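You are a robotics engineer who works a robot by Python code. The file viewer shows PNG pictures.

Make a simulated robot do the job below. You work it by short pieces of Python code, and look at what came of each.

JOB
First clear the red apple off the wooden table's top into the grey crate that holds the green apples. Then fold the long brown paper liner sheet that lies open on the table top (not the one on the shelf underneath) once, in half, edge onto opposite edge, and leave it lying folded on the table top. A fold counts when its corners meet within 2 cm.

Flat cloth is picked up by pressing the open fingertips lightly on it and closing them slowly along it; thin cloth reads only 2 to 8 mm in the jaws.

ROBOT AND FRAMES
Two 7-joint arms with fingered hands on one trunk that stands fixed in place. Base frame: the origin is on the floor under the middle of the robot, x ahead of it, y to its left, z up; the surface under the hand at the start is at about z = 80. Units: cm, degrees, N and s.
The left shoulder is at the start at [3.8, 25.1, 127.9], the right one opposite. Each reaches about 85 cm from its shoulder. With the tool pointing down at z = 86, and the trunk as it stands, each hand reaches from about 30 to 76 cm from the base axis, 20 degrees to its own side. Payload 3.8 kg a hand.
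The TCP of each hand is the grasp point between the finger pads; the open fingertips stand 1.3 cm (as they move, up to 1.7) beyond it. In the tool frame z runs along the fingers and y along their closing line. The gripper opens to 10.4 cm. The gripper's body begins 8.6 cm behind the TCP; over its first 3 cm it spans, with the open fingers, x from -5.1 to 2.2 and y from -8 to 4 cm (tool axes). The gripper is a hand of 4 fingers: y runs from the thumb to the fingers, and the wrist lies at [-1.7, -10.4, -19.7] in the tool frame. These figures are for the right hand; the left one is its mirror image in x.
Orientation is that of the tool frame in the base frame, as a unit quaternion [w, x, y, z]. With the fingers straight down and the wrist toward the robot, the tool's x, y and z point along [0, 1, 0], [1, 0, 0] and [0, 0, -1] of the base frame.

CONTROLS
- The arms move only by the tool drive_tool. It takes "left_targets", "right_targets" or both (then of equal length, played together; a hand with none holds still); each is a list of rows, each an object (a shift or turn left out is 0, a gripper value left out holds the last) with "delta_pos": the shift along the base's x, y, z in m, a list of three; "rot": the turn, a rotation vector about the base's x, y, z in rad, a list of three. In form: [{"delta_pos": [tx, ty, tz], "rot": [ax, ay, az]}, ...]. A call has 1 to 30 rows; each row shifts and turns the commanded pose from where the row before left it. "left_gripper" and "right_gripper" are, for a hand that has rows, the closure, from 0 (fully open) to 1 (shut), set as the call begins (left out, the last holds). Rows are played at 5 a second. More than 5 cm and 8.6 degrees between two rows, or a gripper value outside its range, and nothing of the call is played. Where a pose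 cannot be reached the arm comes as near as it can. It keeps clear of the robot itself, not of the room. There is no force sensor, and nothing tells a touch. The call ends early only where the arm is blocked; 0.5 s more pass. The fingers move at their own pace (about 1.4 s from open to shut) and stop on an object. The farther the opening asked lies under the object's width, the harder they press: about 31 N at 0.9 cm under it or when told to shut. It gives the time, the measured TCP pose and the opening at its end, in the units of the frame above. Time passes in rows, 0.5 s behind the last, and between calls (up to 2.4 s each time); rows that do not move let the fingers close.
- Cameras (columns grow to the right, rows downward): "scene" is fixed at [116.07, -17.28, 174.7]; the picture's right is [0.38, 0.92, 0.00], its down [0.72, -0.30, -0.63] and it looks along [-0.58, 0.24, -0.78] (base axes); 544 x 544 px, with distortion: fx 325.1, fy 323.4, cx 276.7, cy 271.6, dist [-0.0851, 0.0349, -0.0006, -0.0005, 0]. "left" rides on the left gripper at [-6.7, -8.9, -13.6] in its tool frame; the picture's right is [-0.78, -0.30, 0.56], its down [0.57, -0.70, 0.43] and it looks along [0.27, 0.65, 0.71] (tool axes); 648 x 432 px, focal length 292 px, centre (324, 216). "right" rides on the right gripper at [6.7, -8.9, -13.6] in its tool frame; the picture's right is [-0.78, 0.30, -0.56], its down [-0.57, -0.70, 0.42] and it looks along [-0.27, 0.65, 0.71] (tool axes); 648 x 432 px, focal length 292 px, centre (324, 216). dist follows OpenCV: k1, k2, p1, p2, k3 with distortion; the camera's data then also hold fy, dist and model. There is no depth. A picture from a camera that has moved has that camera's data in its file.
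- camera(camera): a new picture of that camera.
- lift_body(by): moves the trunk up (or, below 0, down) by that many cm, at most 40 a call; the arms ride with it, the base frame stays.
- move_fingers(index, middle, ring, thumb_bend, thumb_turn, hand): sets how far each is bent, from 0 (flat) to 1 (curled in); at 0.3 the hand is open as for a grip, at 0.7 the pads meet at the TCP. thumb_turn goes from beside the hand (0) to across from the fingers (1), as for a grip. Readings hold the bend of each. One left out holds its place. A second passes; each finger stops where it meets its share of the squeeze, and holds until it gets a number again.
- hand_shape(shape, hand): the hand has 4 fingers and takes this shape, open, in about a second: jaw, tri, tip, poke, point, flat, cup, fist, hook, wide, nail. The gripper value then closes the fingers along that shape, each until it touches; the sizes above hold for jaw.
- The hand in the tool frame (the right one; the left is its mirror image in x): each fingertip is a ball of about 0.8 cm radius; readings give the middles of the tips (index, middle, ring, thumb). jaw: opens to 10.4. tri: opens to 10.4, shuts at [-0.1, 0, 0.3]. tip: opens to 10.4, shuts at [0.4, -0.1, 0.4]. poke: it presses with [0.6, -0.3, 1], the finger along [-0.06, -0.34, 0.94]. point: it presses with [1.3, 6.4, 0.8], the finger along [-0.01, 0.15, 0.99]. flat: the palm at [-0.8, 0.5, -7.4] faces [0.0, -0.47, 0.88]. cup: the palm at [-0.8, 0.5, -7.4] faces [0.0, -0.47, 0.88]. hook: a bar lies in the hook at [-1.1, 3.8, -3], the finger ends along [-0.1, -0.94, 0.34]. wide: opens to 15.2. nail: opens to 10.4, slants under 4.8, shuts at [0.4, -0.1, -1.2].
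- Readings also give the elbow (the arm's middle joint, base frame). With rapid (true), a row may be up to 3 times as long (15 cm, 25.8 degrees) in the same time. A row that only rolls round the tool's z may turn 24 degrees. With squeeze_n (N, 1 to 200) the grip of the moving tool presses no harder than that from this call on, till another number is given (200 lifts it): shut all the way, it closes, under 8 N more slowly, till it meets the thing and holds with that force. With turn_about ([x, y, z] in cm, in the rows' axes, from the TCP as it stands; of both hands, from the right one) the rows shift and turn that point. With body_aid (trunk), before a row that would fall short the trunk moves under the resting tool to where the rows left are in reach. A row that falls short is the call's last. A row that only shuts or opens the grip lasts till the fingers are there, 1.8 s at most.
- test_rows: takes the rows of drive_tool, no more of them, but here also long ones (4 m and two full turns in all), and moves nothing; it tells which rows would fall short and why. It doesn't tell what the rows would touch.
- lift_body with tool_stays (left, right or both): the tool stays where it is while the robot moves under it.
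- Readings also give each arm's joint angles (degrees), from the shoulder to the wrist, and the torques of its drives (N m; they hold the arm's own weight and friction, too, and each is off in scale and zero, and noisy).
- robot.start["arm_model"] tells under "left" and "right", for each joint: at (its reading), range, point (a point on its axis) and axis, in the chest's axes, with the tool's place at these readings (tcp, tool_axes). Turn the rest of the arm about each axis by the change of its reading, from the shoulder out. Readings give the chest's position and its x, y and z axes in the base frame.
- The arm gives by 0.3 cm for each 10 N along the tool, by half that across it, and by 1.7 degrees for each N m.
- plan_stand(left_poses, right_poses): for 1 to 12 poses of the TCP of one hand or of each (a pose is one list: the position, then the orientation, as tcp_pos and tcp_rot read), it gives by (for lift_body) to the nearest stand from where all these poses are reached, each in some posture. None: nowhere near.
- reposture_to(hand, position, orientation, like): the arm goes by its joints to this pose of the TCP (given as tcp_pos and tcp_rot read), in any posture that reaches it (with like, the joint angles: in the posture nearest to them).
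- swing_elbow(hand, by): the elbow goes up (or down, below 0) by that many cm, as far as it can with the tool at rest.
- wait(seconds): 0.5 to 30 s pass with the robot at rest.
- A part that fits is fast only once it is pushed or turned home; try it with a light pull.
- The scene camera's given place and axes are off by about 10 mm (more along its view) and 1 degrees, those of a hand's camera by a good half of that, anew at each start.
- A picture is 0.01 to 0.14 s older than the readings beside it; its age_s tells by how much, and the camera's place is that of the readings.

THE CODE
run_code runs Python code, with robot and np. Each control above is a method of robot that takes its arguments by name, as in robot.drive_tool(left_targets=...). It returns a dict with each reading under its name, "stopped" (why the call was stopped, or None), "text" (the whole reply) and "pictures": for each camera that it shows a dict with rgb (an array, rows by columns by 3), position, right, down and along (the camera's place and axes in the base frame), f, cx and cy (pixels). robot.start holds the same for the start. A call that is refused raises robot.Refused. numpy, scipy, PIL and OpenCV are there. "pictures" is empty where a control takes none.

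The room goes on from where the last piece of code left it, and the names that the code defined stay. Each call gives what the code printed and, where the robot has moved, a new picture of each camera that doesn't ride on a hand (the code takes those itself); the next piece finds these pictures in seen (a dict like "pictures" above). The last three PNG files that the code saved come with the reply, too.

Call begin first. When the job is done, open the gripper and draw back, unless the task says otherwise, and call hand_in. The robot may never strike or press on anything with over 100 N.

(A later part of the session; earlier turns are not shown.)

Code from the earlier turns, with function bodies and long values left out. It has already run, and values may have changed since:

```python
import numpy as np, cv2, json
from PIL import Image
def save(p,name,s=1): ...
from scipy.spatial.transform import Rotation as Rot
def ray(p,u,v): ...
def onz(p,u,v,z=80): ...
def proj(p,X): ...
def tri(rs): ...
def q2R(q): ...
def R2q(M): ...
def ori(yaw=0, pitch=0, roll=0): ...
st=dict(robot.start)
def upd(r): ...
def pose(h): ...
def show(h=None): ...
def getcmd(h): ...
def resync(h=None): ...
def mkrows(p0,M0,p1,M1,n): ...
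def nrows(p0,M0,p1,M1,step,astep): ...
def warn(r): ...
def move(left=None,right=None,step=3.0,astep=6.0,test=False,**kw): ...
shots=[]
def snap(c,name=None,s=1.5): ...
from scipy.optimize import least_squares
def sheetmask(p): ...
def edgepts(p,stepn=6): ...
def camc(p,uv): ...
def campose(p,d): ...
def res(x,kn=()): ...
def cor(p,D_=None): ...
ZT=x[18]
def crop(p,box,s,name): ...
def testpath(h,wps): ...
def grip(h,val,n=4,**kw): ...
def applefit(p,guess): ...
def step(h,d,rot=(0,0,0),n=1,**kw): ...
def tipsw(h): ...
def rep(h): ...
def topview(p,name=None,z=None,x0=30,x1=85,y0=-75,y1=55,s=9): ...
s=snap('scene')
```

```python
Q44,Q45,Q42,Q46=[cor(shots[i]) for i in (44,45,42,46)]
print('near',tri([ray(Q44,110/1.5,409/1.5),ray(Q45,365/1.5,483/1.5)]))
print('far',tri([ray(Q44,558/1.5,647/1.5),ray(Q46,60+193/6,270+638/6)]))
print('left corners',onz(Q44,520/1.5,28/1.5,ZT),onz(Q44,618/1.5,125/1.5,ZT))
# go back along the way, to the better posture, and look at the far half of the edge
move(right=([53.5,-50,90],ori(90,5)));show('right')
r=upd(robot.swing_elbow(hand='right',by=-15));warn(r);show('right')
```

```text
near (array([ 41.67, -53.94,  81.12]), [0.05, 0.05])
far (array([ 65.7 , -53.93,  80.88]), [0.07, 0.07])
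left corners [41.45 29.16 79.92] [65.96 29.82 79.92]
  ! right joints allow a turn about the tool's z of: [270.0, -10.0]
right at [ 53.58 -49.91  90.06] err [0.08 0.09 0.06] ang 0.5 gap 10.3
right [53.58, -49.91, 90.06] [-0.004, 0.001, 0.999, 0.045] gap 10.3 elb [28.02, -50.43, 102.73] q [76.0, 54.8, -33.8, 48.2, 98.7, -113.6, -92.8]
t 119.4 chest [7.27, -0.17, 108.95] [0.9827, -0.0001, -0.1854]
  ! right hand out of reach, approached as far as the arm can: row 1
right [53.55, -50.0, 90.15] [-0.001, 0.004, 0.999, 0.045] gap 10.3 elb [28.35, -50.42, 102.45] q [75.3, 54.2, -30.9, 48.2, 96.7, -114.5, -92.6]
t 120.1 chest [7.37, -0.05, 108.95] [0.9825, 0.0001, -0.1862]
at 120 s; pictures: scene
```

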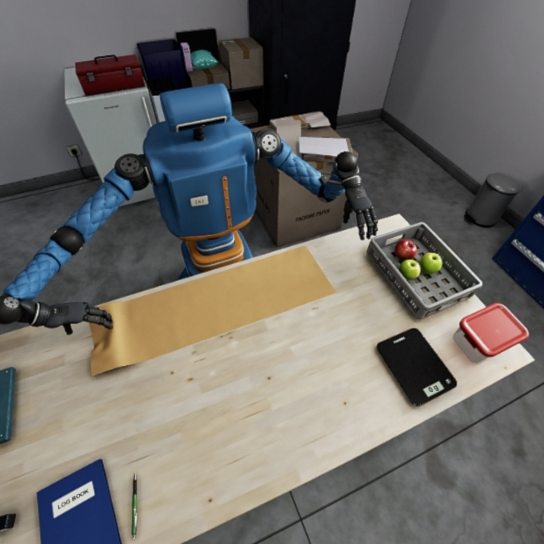

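```python
AM=robot.start['arm_model']
def chest_at(z):
    zs=[109.0,115.27,127.0];x=np.polyval(np.polyfit(zs,[7.28,5.13,2.31],2),z);t=np.polyval(np.polyfit(zs,[10.68,7.44,3.15],2),z)
    return np.array([x,0,z]),Rot.from_euler('y',t,degrees=True).as_matrix()
def fk(h,q,ch):
    m=AM[h];Rm=np.eye(3);t=np.zeros(3);pts=[]
    for i in range(7):
        a=np.array(m['axis'][i]);p=np.array(m['point'][i]);pts.append(Rm@p+t)
        Ri=Rot.from_rotvec(a/np.linalg.norm(a)*np.radians(q[i]-m['at'][i])).as_matrix()
        t=Rm@(p-Ri@p)+t;Rm=Rm@Ri
    c,Mc=ch
    return c+Mc@(Rm@np.array(m['tcp'])+t),Mc@Rm@np.array(m['tool_axes']).T,c+np.array(pts)@Mc.T
def chnow(): return np.array(st['chest position']),np.array(st['chest axes']).T
print(fk('right',st['right_joint angles'],chnow())[:2],pose('right'))
def ik(h,p,M,ch,q0,margin=6,w=0.002):
    rg=np.array(AM[h]['range']);lo=rg[:,0]+margin;hi=rg[:,1]-margin;q0=np.clip(q0,lo+.01,hi-.01)
    def f(q):
        a,B,_=fk(h,q,ch);return np.r_[a-p,20*Rot.from_matrix(B@M.T).as_rotvec(),w*(q-q0)]
    s=least_squares(f,q0,bounds=(lo,hi),max_nfev=40);return s.x,np.linalg.norm(s.fun[:6])
def oriF(theta,psi=0,yaw=90):
    # theta: turn about the fold axis; psi: fingers lean away from the robot
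    M=ori(yaw,theta);return M@Rot.from_euler('y',-psi,degrees=True).as_matrix()
print(oriF(0,30)[:,2])
for zc in (109,118,127):
  ch=chest_at(zc)
  for psi in (0,25,45):
    q=np.array([60,45,-40,70,70,-80,-60.]);out=[]
    for p,th in [((53.5,-35,85),45),((53.5,-42,100),35),((53.5,-30,105),10),((53.5,-12,100),-15),((53.5,0,90),-35),((53.5,8,87),-35),((53.5,16,87),-35)]:
        q,e=ik('right',np.array(p),oriF(th,psi),ch,q);out.append(round(e,1))
    print(zc,psi,[float(o) for o in out],q.round())
```

```text
(array([ 53.34, -50.07,  90.33]), array([[-1.  ,  0.01,  0.  ],
       [ 0.01,  1.  ,  0.09],
       [ 0.  ,  0.09, -1.  ]])) (array([ 53.55, -50.  ,  90.15]), array([[-1.  ,  0.01, -0.  ],
       [ 0.01,  1.  ,  0.09],
       [ 0.  ,  0.09, -1.  ]]))
[ 0.5  -0.   -0.87]
109 0 [0.0, 0.0, 0.0, 0.0, 0.0, 0.0, 3.8] [101. -17. -90.  51.  91. -80. -22.]
109 25 [0.0, 0.0, 0.0, 0.0, 0.0, 0.0, 1.4] [100. -17. -90.  64.  70. -80. -22.]
109 45 [0.0, 0.0, 0.0, 0.0, 0.0, 0.0, 0.0] [ 81. -17. -76.  77.  32. -91. -34.]
118 0 [1.2, 0.1, 0.0, 0.0, 0.0, 0.7, 5.0] [ 86. -17. -90.  46.  81. -73. -26.]
118 25 [0.0, 0.0, 0.0, 0.0, 0.0, 0.0, 2.2] [ 82. -17. -90.  57.  58. -73. -27.]
118 45 [0.0, 0.0, 0.0, 0.0, 0.0, 0.0, 0.0] [ 72. -17. -84.  65.  30. -76. -33.]
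127 0 [5.0, 2.1, 0.0, 0.0, 0.0, 2.7, 6.7] [ 73. -17. -90.  41.  72. -64. -31.]
127 25 [1.0, 0.0, 0.0, 0.0, 0.0, 0.0, 3.6] [ 68. -17. -90.  49.  49. -62. -32.]
127 45 [0.0, 0.0, 0.0, 0.0, 0.0, 0.0, 1.2] [ 62. -17. -90.  54.  27. -61. -33.]
at 120 s; pictures: none, as the robot has not moved
```

```python
ch=chnow()
for psi in (0,15,30,45):
  for th in (35,45):
    q=np.array([60,45,-40,70,70,-80,-60.]);out=[]
    for y in (-35,-40,-45,-50,-55,-58):
        q,e=ik('right',np.array([54,y,85]),oriF(th,psi),ch,q);out.append(float(round(e,1)))
        if y==-45: q45=q.copy()
    print(psi,th,out,q45.round(),fk('right',q45,ch)[2][[3,5]].round())
testpath('left',[([53.5,20,88],ori(0,2)),([53.5,20,81],ori(0,2)),([53.5,36,81],ori(0,2))])
testpath('left',[([53.5,20,88],ori(-30,2)),([53.5,20,81],ori(-30,2)),([53.5,36,81],ori(-30,2))]);
```

```text
0 35 [0.0, 0.0, 0.7, 3.0, 5.4, 6.9] [  83.   51.  -86.   25.  158. -109. -113.] [[ 30. -49. 102.]
 [ 55. -64.  95.]]
0 45 [0.0, 0.0, 2.2, 4.5, 7.0, 8.5] [  75.   53.  -71.   28.  158. -109. -110.] [[ 29. -49. 100.]
 [ 53. -65.  93.]]
15 35 [0.0, 0.0, 0.0, 0.2, 2.7, 4.3] [  50.   48.   -3.   49.  112. -107. -101.] [[ 25. -49.  94.]
 [ 51. -65.  95.]]
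15 45 [0.0, 0.0, 0.0, 1.6, 4.2, 5.8] [  55.   49.  -13.   36.  124. -109. -106.] [[ 26. -49.  95.]
 [ 51. -66.  91.]]
30 35 [0.0, 0.0, 0.0, 0.0, 0.3, 1.9] [  33.   45.   15.   66.  111.  -96. -103.] [[ 20. -49.  89.]
 [ 46. -64.  94.]]
30 45 [0.0, 0.0, 0.0, 0.0, 1.6, 3.2] [  36.   42.   17.   58.  115. -100. -103.] [[ 21. -48.  89.]
 [ 46. -65.  90.]]
45 35 [0.0, 0.0, 0.0, 0.0, 0.0, 0.0] [  23.   38.   28.   77.  109.  -89. -108.] [[ 17. -46.  85.]
 [ 41. -62.  91.]]
45 45 [0.0, 0.0, 0.0, 0.0, 0.0, 0.9] [  25.   35.   30.   72.  113.  -91. -108.] [[ 18. -45.  85.]
 [ 41. -63.  88.]]
every row is in reach
left fingertips at the last pose, as now bent (base frame): [[59.3, 34.9, 81.0], [59.4, 37.2, 80.9], [59.3, 39.6, 81.3], [47.4, 36.1, 80.7]]
every row is in reach
left fingertips at the last pose, as now bent (base frame): [[58.0, 32.1, 81.0], [59.2, 34.0, 80.9], [60.3, 36.2, 81.3], [48.2, 39.1, 80.7]]
at 122 s; pictures: scene
```

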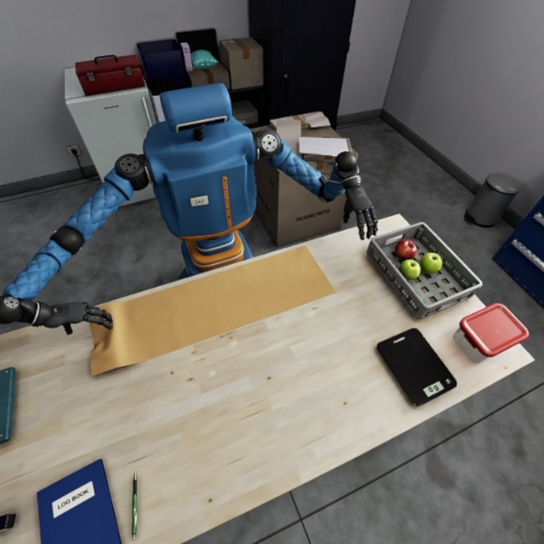

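```python
Ml=ori(-15,1)
move(left=([53.8,22,88],Ml),right=([52,-42,95],oriF(20,15)))
move(left=([53.8,22,82.0],Ml),step=1.5)
def touch(h,dz=0.15,nmax=10,thr=1.6,verbose=True):
    step(h,[0,0,-dz]);base=[st[h+'_joint torques'][0]];z0=st[h+'_tcp_pos'][2]
    for i in range(nmax):
        step(h,[0,0,-dz]);t=st[h+'_joint torques'][0]
        if verbose: rep(h)
        if t<np.median(base)-thr: return True
        base.append(t)
    return False
print(touch('left',nmax=7));show()
```

```text
! left joints allow a turn about the tool's z of: [210.0, -30.0]
  ! right joints allow a turn about the tool's z of: [270.0, -100.0]
left at [53.72 22.1  88.19] err [-0.08  0.1   0.19] ang 0.3 gap 9.49
right at [ 51.9  -41.77  94.97] err [-0.1   0.23 -0.03] ang 0.3 gap 10.3
  ! left joints allow a turn about the tool's z of: [210.0, -40.0]
left at [53.86 21.94 81.88] err [ 0.06 -0.06 -0.12] ang 0.3 gap 9.49
[53.81 21.96 81.47] tipz [81.32 81.13 81.5  81.31] gap 9.49 bend [0.31, 0.3, 0.3, 0.35, 0.98] tq [11.39, 3.38, 3.9, 4.36, -0.29, 0.82, 0.13]
[53.84 21.85 81.45] tipz [81.3  81.11 81.48 81.29] gap 9.49 bend [0.31, 0.3, 0.3, 0.35, 0.98] tq [11.27, 3.34, 3.98, 4.14, -0.3, 0.88, 0.07]
[53.7  21.96 81.16] tipz [81.02 80.83 81.2  80.99] gap 9.49 bend [0.31, 0.3, 0.3, 0.35, 0.98] tq [11.27, 2.32, 4.02, 4.18, -0.25, 0.87, 0.05]
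[53.72 21.94 81.13] tipz [80.99 80.81 81.18 80.96] gap 9.49 bend [0.31, 0.3, 0.3, 0.35, 0.98] tq [10.45, 2.38, 3.45, 3.94, -0.17, 0.7, 0.09]
[53.82 21.96 81.12] tipz [81.   80.82 81.19 80.93] gap 9.49 bend [0.31, 0.3, 0.3, 0.35, 0.98] tq [9.29, 2.65, 2.84, 3.26, -0.03, 0.44, 0.04]
True
left [53.82, 21.96, 81.12] [0.009, 0.793, 0.61, 0.006] gap 9.49 elb [22.96, 40.48, 84.01] q [34.5, 29.9, -18.3, 121.4, 31.0, -92.3, 18.6]
right [51.88, -41.78, 94.97] [0.127, 0.021, 0.977, 0.171] gap 10.3 elb [20.42, -53.9, 99.72] q [51.7, 64.7, -15.4, 79.2, 121.5, -93.6, -82.2]
t 131.5 chest [7.18, 0.02, 109.06] [0.9827, 0.0002, -0.1852]
at 132 s; pictures: scene
```

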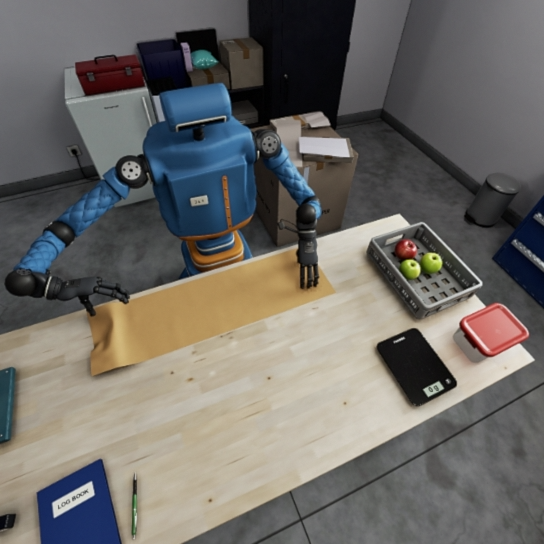

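```python
step('left',[2,13,0],n=16);rep('left')
move(right=([54,-43,90],oriF(38,15)),step=2)
p=snap('right','r.png',1.5);s=snap('scene');topview(s,'t.png');show('right');print(tipsw('right'))
```

```text
[55.7  34.77 81.12] tipz [80.98 80.79 81.16 80.81] gap 9.13 bend [0.31, 0.3, 0.3, 0.38, 0.98] tq [9.34, 6.84, 3.99, 2.53, -0.31, 0.33, -0.05]
  ! right joints allow a turn about the tool's z of: [80.0, -30.0]
right at [ 54.1  -43.01  89.92] err [ 0.1  -0.01 -0.08] ang 0.2 gap 10.3
shot 47 right
shot 48 scene
right [54.1, -43.01, 89.92] [0.125, 0.043, 0.937, 0.323] gap 10.3 elb [22.92, -51.31, 95.62] q [49.8, 55.2, -12.9, 57.8, 128.1, -99.0, -94.6]
t 138.8 chest [7.17, 0.03, 109.07] [0.9827, 0.0001, -0.1851]
[[ 53.06 -38.29  92.81]
 [ 55.26 -38.25  93.51]
 [ 57.4  -38.89  94.28]
 [ 54.1  -47.77  86.09]]
at 140 s; pictures: scene, r.png, t.png
```

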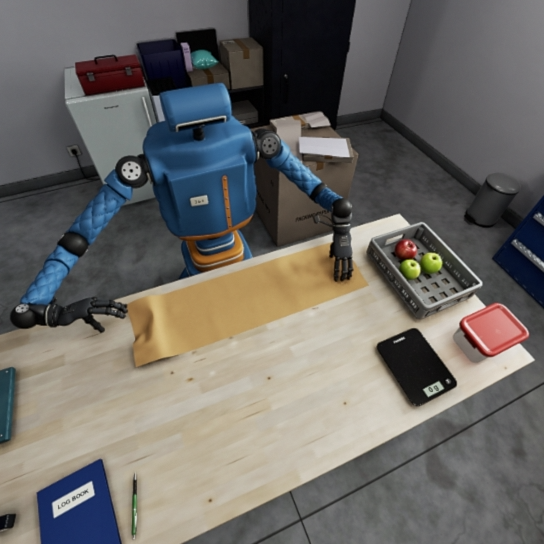

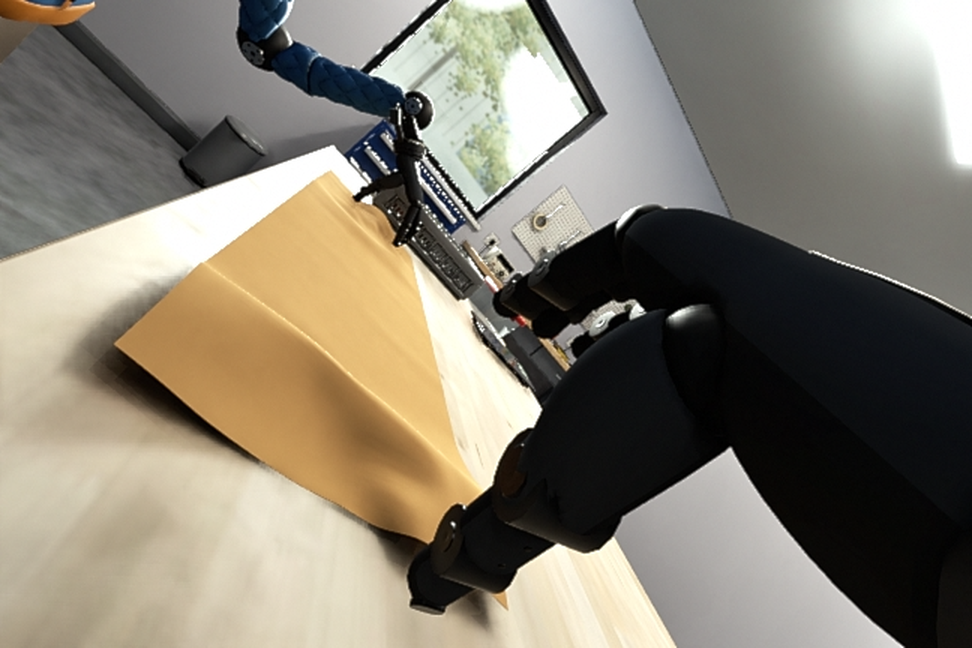

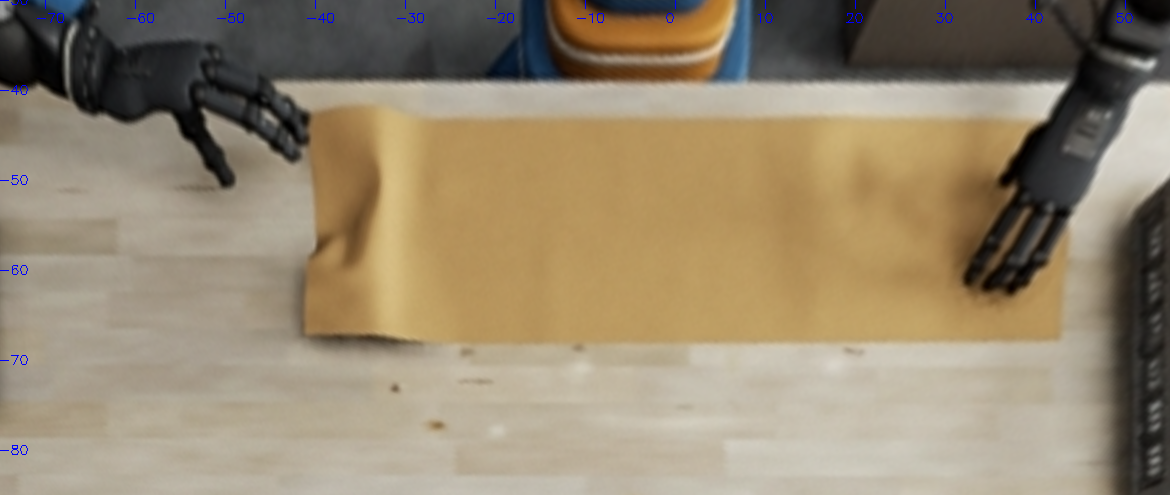

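```python
step('left',[0,0,3],n=3)
move(right=([61,-42,89],oriF(35,22)),step=2)
p=snap('right','r.png',1.5);s=snap('scene');topview(s,'t.png');show('right');print(tipsw('right'))
```

```text
! right joints allow a turn about the tool's z of: [80.0, -20.0]
right at [ 60.96 -42.1   88.99] err [-0.04 -0.1  -0.01] ang 0.1 gap 10.3
shot 49 right
shot 50 scene
right [60.96, -42.1, 88.99] [0.181, 0.057, 0.937, 0.295] gap 10.3 elb [27.78, -48.11, 96.84] q [61.8, 47.5, -17.1, 45.4, 118.0, -96.2, -102.1]
t 143.9 chest [7.24, 0.07, 109.06] [0.9826, -0.0001, -0.1858]
[[ 60.   -37.16  91.53]
 [ 62.12 -37.23  92.43]
 [ 64.13 -37.97  93.43]
 [ 60.97 -47.06  85.42]]
at 144 s; pictures: scene, r.png, t.png
```

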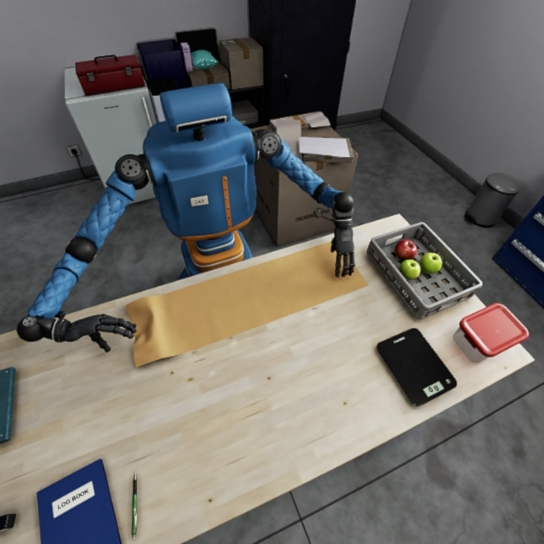

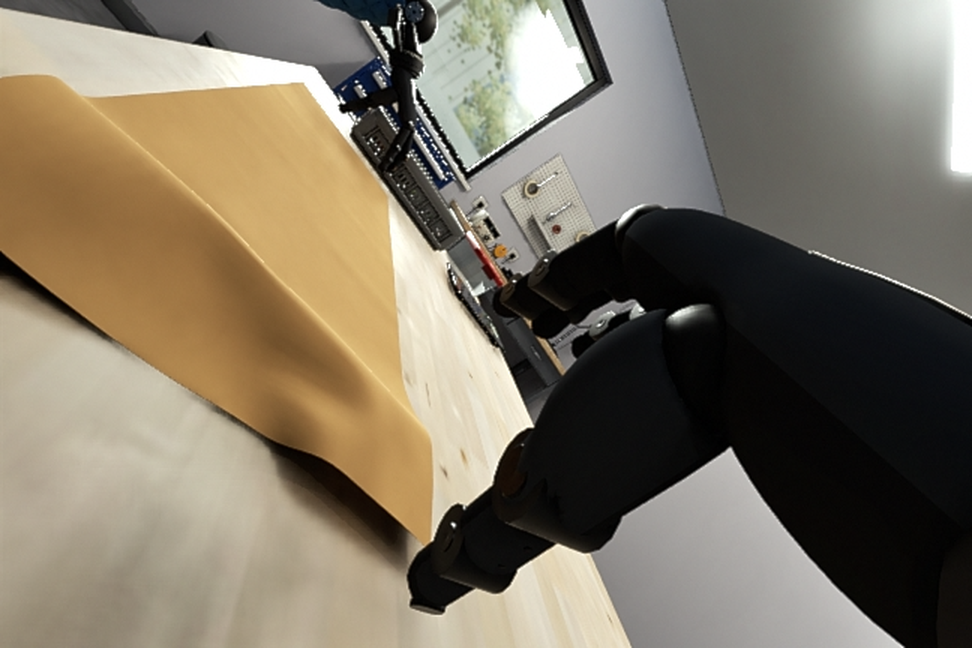

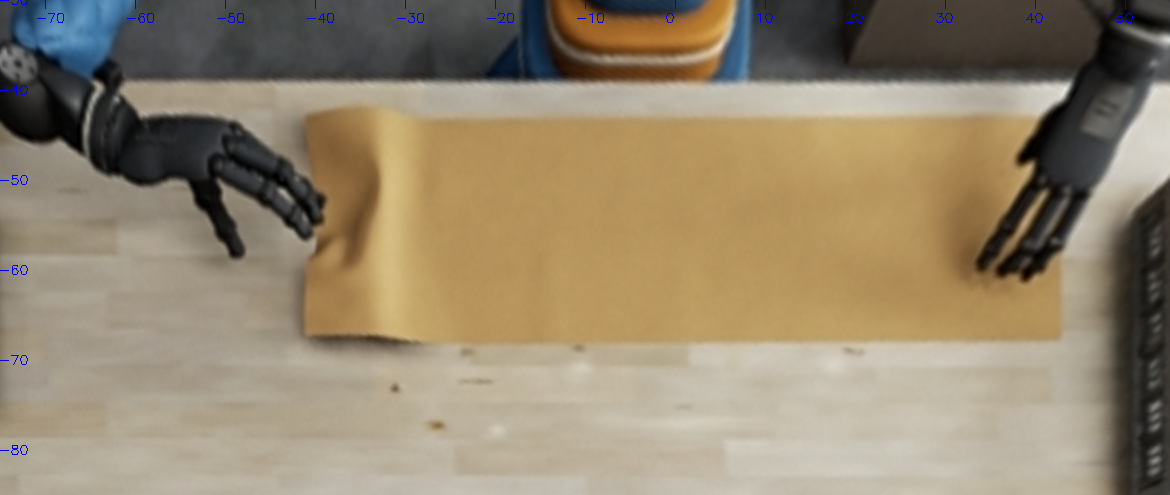

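```python
Q47,Q49,Q50=[cor(shots[i]) for i in (47,49,50)]
# scene edge points
crop(shots[50],(110,290,190,380),12,'c.png')
m=sheetmask(shots[50]);pts=[]
B=shots[50]['rgb'].astype(float);sat=(B[...,0]-B[...,2])/(B[...,0]+1)
for v in range(306,366):
    row=sat[v,118:145];i=np.argmax(row>0.37)
    if i>0: pts.append((118+i-1+(0.37-row[i-1])/(row[i]-row[i-1])+.5,v+.5))
srays=[ray(Q50,*a) for a in pts]
for Q,uvs in ((Q47,[(115,344),(160,383),(205,420),(260,460),(320,497),(375,526),(400,534),(425,543),(508,610)]),(Q49,[(0,250),(100,331),(200,397),(280,443),(310,454),(335,466),(380,505),(428,547)])):
  for u,v in uvs:
    r0=ray(Q,u/1.5,v/1.5);best=min((tri([r0,r1]) for r1 in srays),key=lambda t:t[1][0]+ (10 if not 79.5<t[0][2]<83 else 0));print((u,v),best)
```

```text
(115, 344) (array([ 43.67, -40.87,  80.76]), [0.24, 0.24])
(160, 383) (array([ 45.35, -40.98,  80.79]), [0.07, 0.07])
(205, 420) (array([ 47.57, -40.78,  80.29]), [0.02, 0.02])
(260, 460) (array([ 50.44, -40.47,  79.9 ]), [0.01, 0.01])
(320, 497) (array([ 51.93, -43.56,  82.38]), [0.03, 0.03])
(375, 526) (array([ 57.44, -39.95,  79.86]), [0.0, 0.0])
(400, 534) (array([ 58.56, -40.16,  80.49]), [0.1, 0.1])
(425, 543) (array([ 59.75, -40.62,  81.13]), [0.02, 0.02])
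(508, 610) (array([ 67.09, -41.18,  81.  ]), [0.07, 0.07])
(0, 250) (array([ 47.59, -40.76,  80.38]), [0.06, 0.06])
(100, 331) (array([ 50.76, -40.06,  79.57]), [0.04, 0.04])
(200, 397) (array([ 54.47, -40.41,  80.  ]), [0.09, 0.09])
(280, 443) (array([ 58.04, -40.01,  80.22]), [0.04, 0.04])
(310, 454) (array([ 59.07, -40.33,  80.92]), [0.07, 0.07])
(335, 466) (array([ 60.19, -40.63,  81.34]), [0.02, 0.02])
(380, 505) (array([ 63.08, -40.98,  81.44]), [0.02, 0.02])
(428, 547) (array([ 67.16, -41.06,  81.23]), [0.01, 0.01])
at 144 s; pictures: c.png
```

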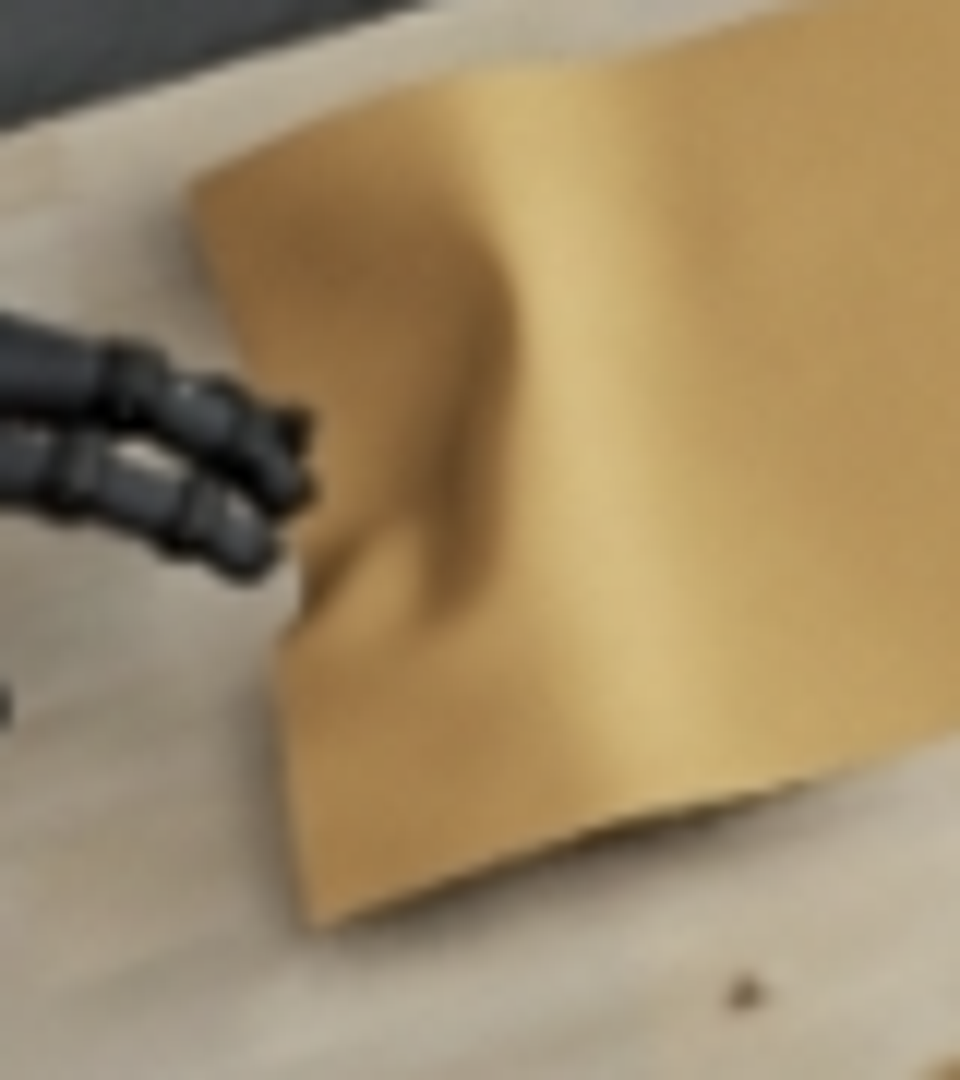

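```python
Ml=ori(-45,-10)
def tcp_for(h,idx,target,M):
    t=np.array(st[h+'_fingertips'])[idx]
    if t.ndim==2: t=t.mean(0)
    return np.array(target,float)-M@t
pl=tcp_for('left',1,[56,-10,81.5],Ml);print(pl)
testpath('left',[(pl+[0,25,7],Ml),(pl+[0,0,6],Ml),(pl,Ml)])
Ms=oriF(40,18)
pr=tcp_for('right',3,[62,-43.6,81.6],Ms);print(pr)
testpath('right',[(pr+[0,0,3],Ms),(pr,Ms),(pr+[0,5,0],Ms),(pr+[-7,5,1],Ms)]);
```

```text
[51.09 -6.72 82.94]
every row is in reach
left fingertips at the last pose, as now bent (base frame): [[54.3, -11.7, 81.7], [55.9, -10.1, 81.6], [57.6, -8.4, 82.0], [46.9, -2.6, 84.0]]
[ 61.99 -38.97  85.59]
every row is in reach
right fingertips at the last pose, as now bent (base frame): [[54.0, -29.4, 89.6], [56.2, -29.4, 90.5], [58.3, -30.2, 91.3], [55.1, -38.7, 82.7]]
at 144 s; pictures: scene
```

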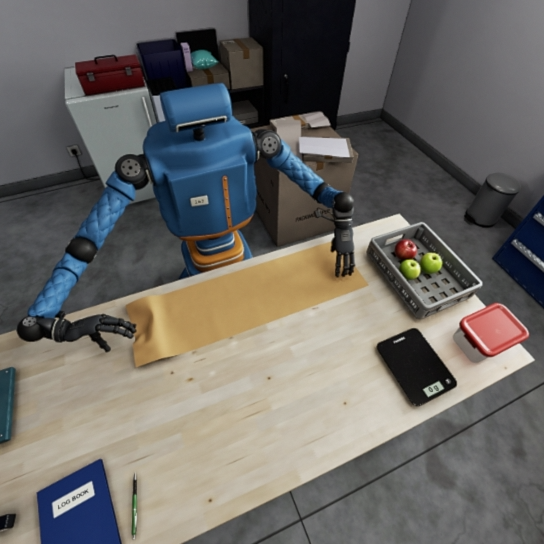

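```python
move(left=(pl+[0,25,6],ori(-30,-5)));move(left=(pl+[0,0,4],Ml));move(left=(pl,Ml),step=1.5)
print(touch('left',nmax=8,thr=1.3))
move(right=(pr+[0,0,2.5],Ms),step=2);move(right=(pr,Ms),step=1)
print(touch('right',nmax=8,thr=1.3));print(tipsw('right'))
snap('right','r.png',1.5);snap('left','l.png',1.5);show()
```

```text
! left joints allow a turn about the tool's z of: [200.0, -160.0]
left at [51.05 18.14 88.93] err [-0.04 -0.14 -0.01] ang 0.5 gap 9.9
  ! left joints allow a turn about the tool's z of: [100.0, -110.0]
left at [51.1  -6.83 86.92] err [ 0.01 -0.11 -0.02] ang 0.4 gap 9.9
  ! left joints allow a turn about the tool's z of: [100.0, -110.0]
left at [51.18 -6.52 82.99] err [0.09 0.2  0.05] ang 0.5 gap 9.9
[51.07 -6.48 82.65] tipz [81.38 81.21 81.58 83.61] gap 9.9 bend [0.31, 0.3, 0.3, 0.32, 0.98] tq [15.79, -2.49, 6.14, 3.24, -0.28, 0.68, 0.03]
[51.09 -6.5  82.6 ] tipz [81.35 81.17 81.54 83.55] gap 9.9 bend [0.31, 0.3, 0.3, 0.32, 0.98] tq [16.5, -2.5, 6.28, 3.13, -0.17, 0.57, 0.04]
[51.03 -6.38 82.3 ] tipz [81.03 80.86 81.23 83.26] gap 9.9 bend [0.31, 0.3, 0.3, 0.32, 0.98] tq [15.77, -2.97, 6.03, 3.43, -0.32, 0.67, 0.07]
[51.09 -6.5  82.35] tipz [81.1  80.93 81.3  83.3 ] gap 9.87 bend [0.31, 0.31, 0.3, 0.32, 0.98] tq [14.91, -2.47, 5.4, 3.35, -0.2, 0.64, 0.09]
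[51.14 -6.55 82.28] tipz [81.06 80.94 81.26 83.13] gap 9.46 bend [0.31, 0.3, 0.3, 0.28, 0.98] tq [14.18, -1.59, 5.21, 2.73, -0.36, 0.31, 0.03]
True
  ! right joints allow a turn about the tool's z of: [80.0, -10.0]
right at [ 61.94 -38.96  88.1 ] err [-0.05  0.01  0.01] ang 0.4 gap 10.3
  ! right joints allow a turn about the tool's z of: [80.0, -10.0]
right at [ 61.99 -38.98  85.44] err [-0.   -0.01 -0.15] ang 0.3 gap 10.3
[ 61.99 -38.92  85.23] tipz [88.24 89.03 89.86 81.24] gap 10.3 bend [0.32, 0.3, 0.3, 0.3, 0.97] tq [22.79, 5.88, 2.71, 3.65, 1.12, 0.1, 0.16]
[ 61.94 -39.    85.07] tipz [88.09 88.88 89.7  81.07] gap 10.3 bend [0.32, 0.3, 0.3, 0.3, 0.97] tq [23.27, 5.74, 3.12, 3.57, 1.08, 0.02, 0.13]
[ 61.98 -38.99  85.05] tipz [88.06 88.85 89.68 81.06] gap 10.3 bend [0.32, 0.3, 0.3, 0.34, 0.97] tq [22.05, 5.96, 2.59, 3.54, 0.76, 0.2, 0.13]
[ 61.92 -39.15  84.89] tipz [87.88 88.66 89.49 80.95] gap 10.21 bend [0.32, 0.3, 0.3, 0.31, 0.98] tq [20.8, 5.31, 2.27, 2.49, 0.52, 0.31, -0.04]
True
[[ 60.94 -34.47  87.88]
 [ 63.11 -34.54  88.66]
 [ 65.2  -35.28  89.49]
 [ 61.98 -43.54  80.95]]
shot 51 right
shot 52 left
left [51.03, -6.44, 82.23] [-0.076, 0.922, 0.378, -0.03] gap 9.53 elb [37.38, 26.38, 93.96] q [70.1, 7.0, -63.3, 95.7, 46.2, -88.0, 27.4]
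right [61.92, -39.15, 84.89] [0.148, 0.056, 0.929, 0.335] gap 10.21 elb [30.67, -45.12, 96.34] q [64.3, 40.6, -18.3, 33.2, 116.3, -99.0, -107.3]
t 158.0 chest [7.24, -0.03, 109.15] [0.9829, 0.0002, -0.1842]
at 159 s; pictures: scene, r.png, l.png
```

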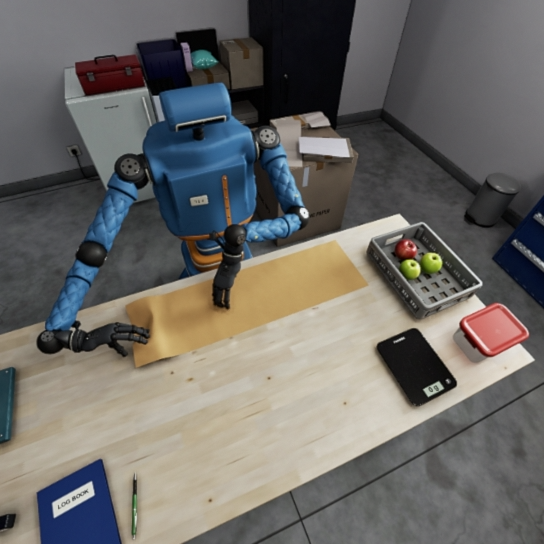

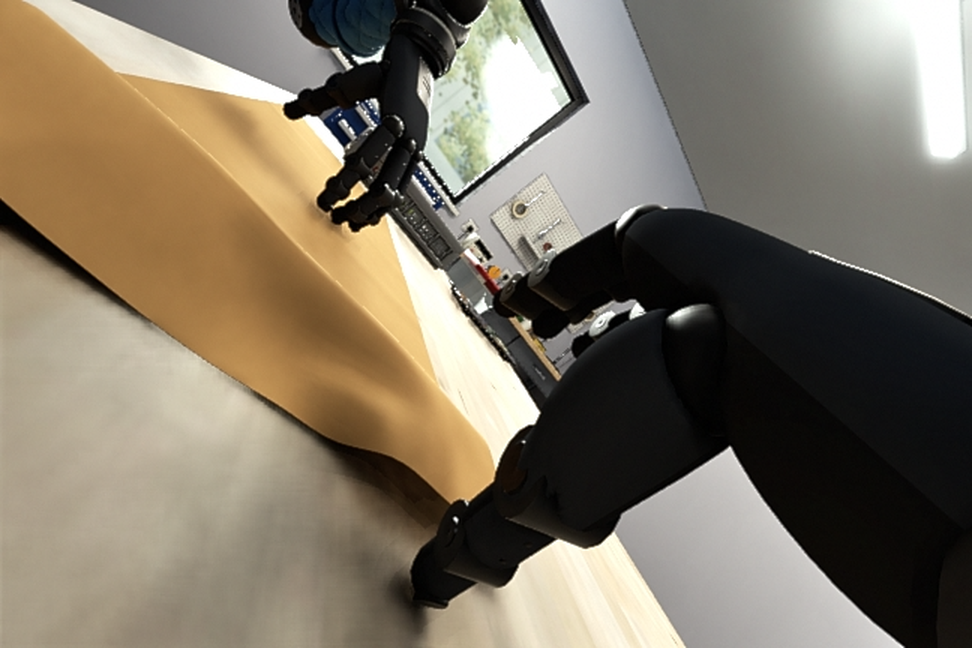

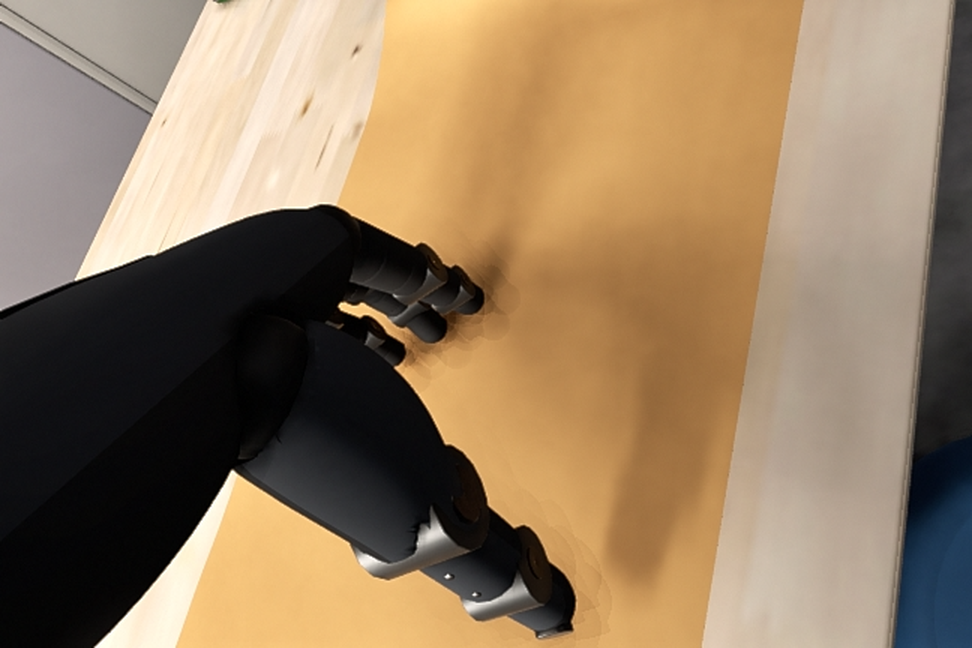

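```python
step('right',[0,0,0.22]);rep('right')
ims=[]
for d in (1.7,1.0,1.0):
    step('right',[0,d,0],n=3);rep('right');print(tipsw('right')[3]);ims.append(snap('right')['rgb'])
Image.fromarray(np.hstack([i[150:432,120:460] for i in ims])).resize((1530,423),Image.LANCZOS).save('m.png')
s=snap('scene');crop(s,(90,290,190,380),10,'c.png')
```

```text
[ 61.94 -39.06  85.07] tipz [88.05 88.84 89.67 81.08] gap 10.08 bend [0.32, 0.3, 0.3, 0.18, 0.98] tq [21.43, 5.52, 2.73, 3.25, 0.82, 0.08, 0.05]
[ 62.   -37.28  85.05] tipz [88.05 88.84 89.66 81.04] gap 9.95 bend [0.32, 0.3, 0.3, 0.14, 0.97] tq [21.55, 6.6, 3.33, 3.33, 1.27, 0.1, 0.14]
[ 61.89 -41.75  81.04]
shot 53 right
[ 61.88 -36.29  85.05] tipz [88.05 88.84 89.66 81.13] gap 9.95 bend [0.32, 0.3, 0.3, 0.14, 0.98] tq [21.61, 7.22, 3.67, 3.39, 1.18, 0.2, 0.11]
[ 61.86 -40.83  81.13]
shot 54 right
[ 61.86 -35.19  85.09] tipz [88.11 88.88 89.7  81.17] gap 9.95 bend [0.32, 0.3, 0.3, 0.14, 0.98] tq [21.36, 7.12, 3.83, 3.15, 1.24, 0.18, 0.18]
[ 61.84 -39.73  81.17]
shot 55 right
shot 56 scene
at 165 s; pictures: scene, m.png, c.png
```

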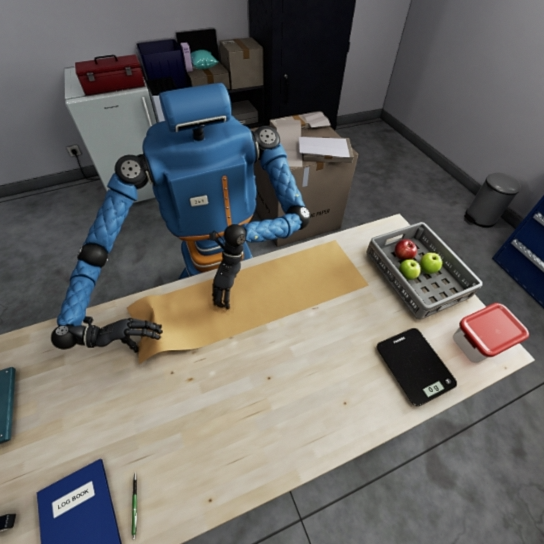

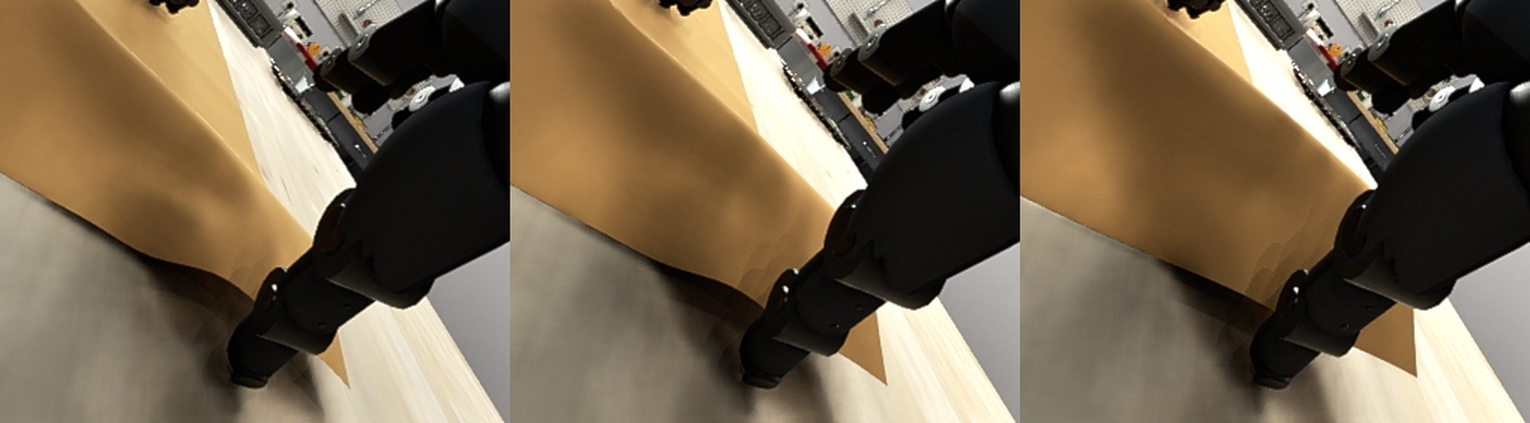

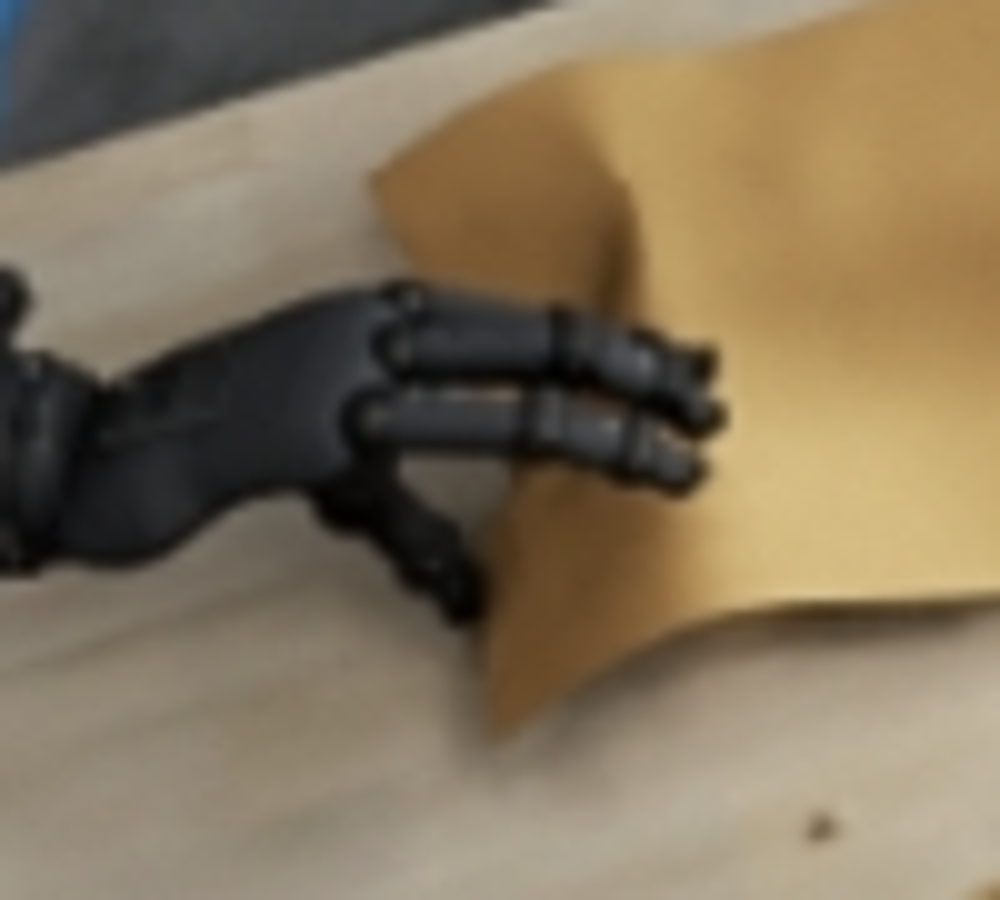

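```python
def strip(ims,name,box=(120,150,460,432),s=1.5,cols=3):
    t=[i[box[1]:box[3],box[0]:box[2]] for i in ims]
    while len(t)%cols: t.append(np.zeros_like(t[0]))
    a=np.vstack([np.hstack(t[i:i+cols]) for i in range(0,len(t),cols)])
    Image.fromarray(a).resize((int(a.shape[1]*s),int(a.shape[0]*s)),Image.LANCZOS).save(name)
ims=[]
step('right',[0,-0.9,0.25],n=2);print(tipsw('right')[3]);ims.append(snap('right')['rgb'])
for b in (0.37,0.44):
    r=upd(robot.move_fingers(hand='right',thumb_bend=b));print(st['right_bend'],st['right_fingertips'],tipsw('right')[3]);ims.append(snap('right')['rgb'])
strip(ims,'m.png')
s=snap('scene');crop(s,(90,290,190,380),10,'c.png')
```

```text
[ 61.83 -40.62  81.27]
shot 57 right
[0.31, 0.3, 0.3, 0.36, 0.98] [[1.24, 5.8, 0.32], [-1.09, 5.96, 0.4], [-3.42, 5.93, 0.0], [0.07, -5.31, 0.31]] [ 61.86 -39.92  81.57]
shot 58 right
[0.31, 0.3, 0.3, 0.5, 0.98] [[1.24, 5.8, 0.32], [-1.09, 5.96, 0.4], [-3.42, 5.93, 0.0], [0.15, -4.34, 0.29]] [ 61.78 -39.18  82.18]
shot 59 right
shot 60 scene
at 168 s; pictures: scene, m.png, c.png
```

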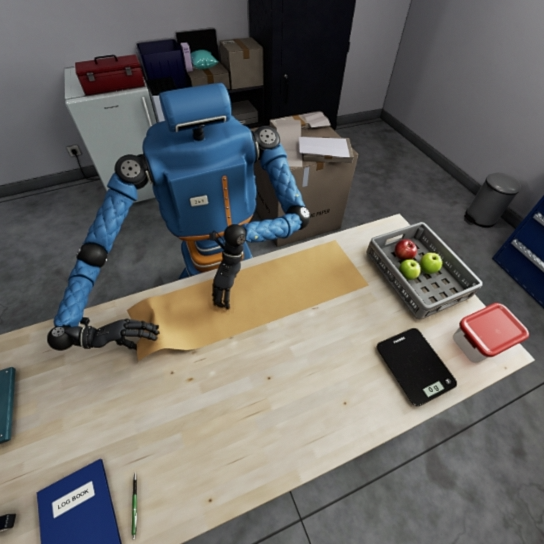

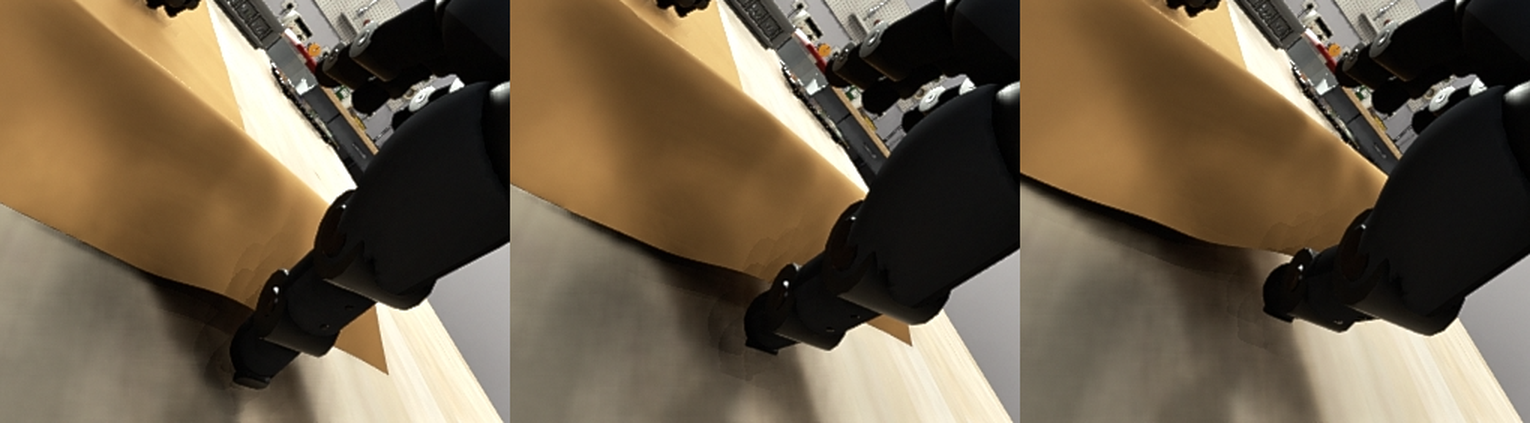

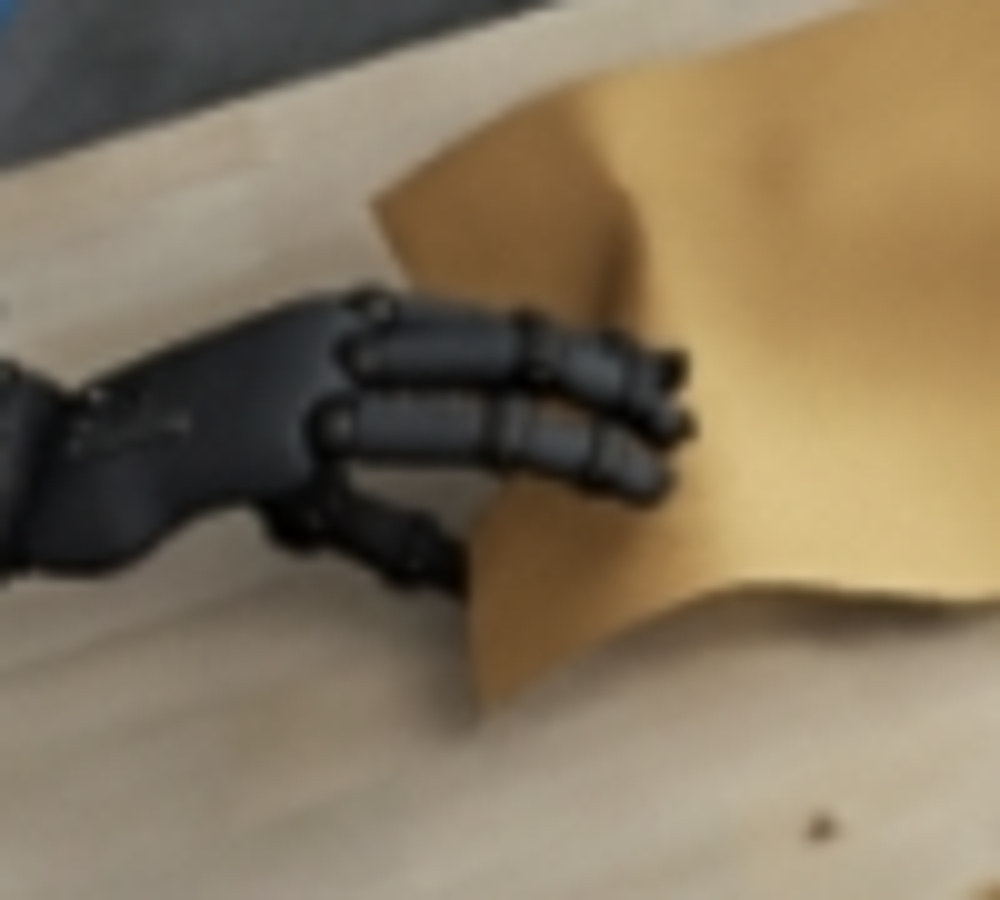

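```python
ims=[]
for b in (0.51,0.58):
    step('right',[0,-0.7,0],n=2)
    r=upd(robot.move_fingers(hand='right',thumb_bend=b));print(st['right_bend'],st['right_fingertips'][3],tipsw('right')[3]);ims.append(snap('right')['rgb'])
step('right',[-1,0.3,0.8],n=3);print(tipsw('right')[3]);ims.append(snap('right')['rgb'])
strip(ims,'m.png')
s=snap('scene');crop(s,(90,290,190,380),10,'c.png')
```

```text
[0.31, 0.3, 0.3, 0.6, 0.98] [0.29, -3.4, 0.29] [ 61.68 -39.35  82.77]
shot 61 right
[0.31, 0.3, 0.3, 0.57, 0.98] [0.39, -2.62, 0.21] [ 61.64 -39.45  83.3 ]
shot 62 right
[ 60.72 -38.97  84.19]
shot 63 right
shot 64 scene
at 172 s; pictures: scene, m.png, c.png
```

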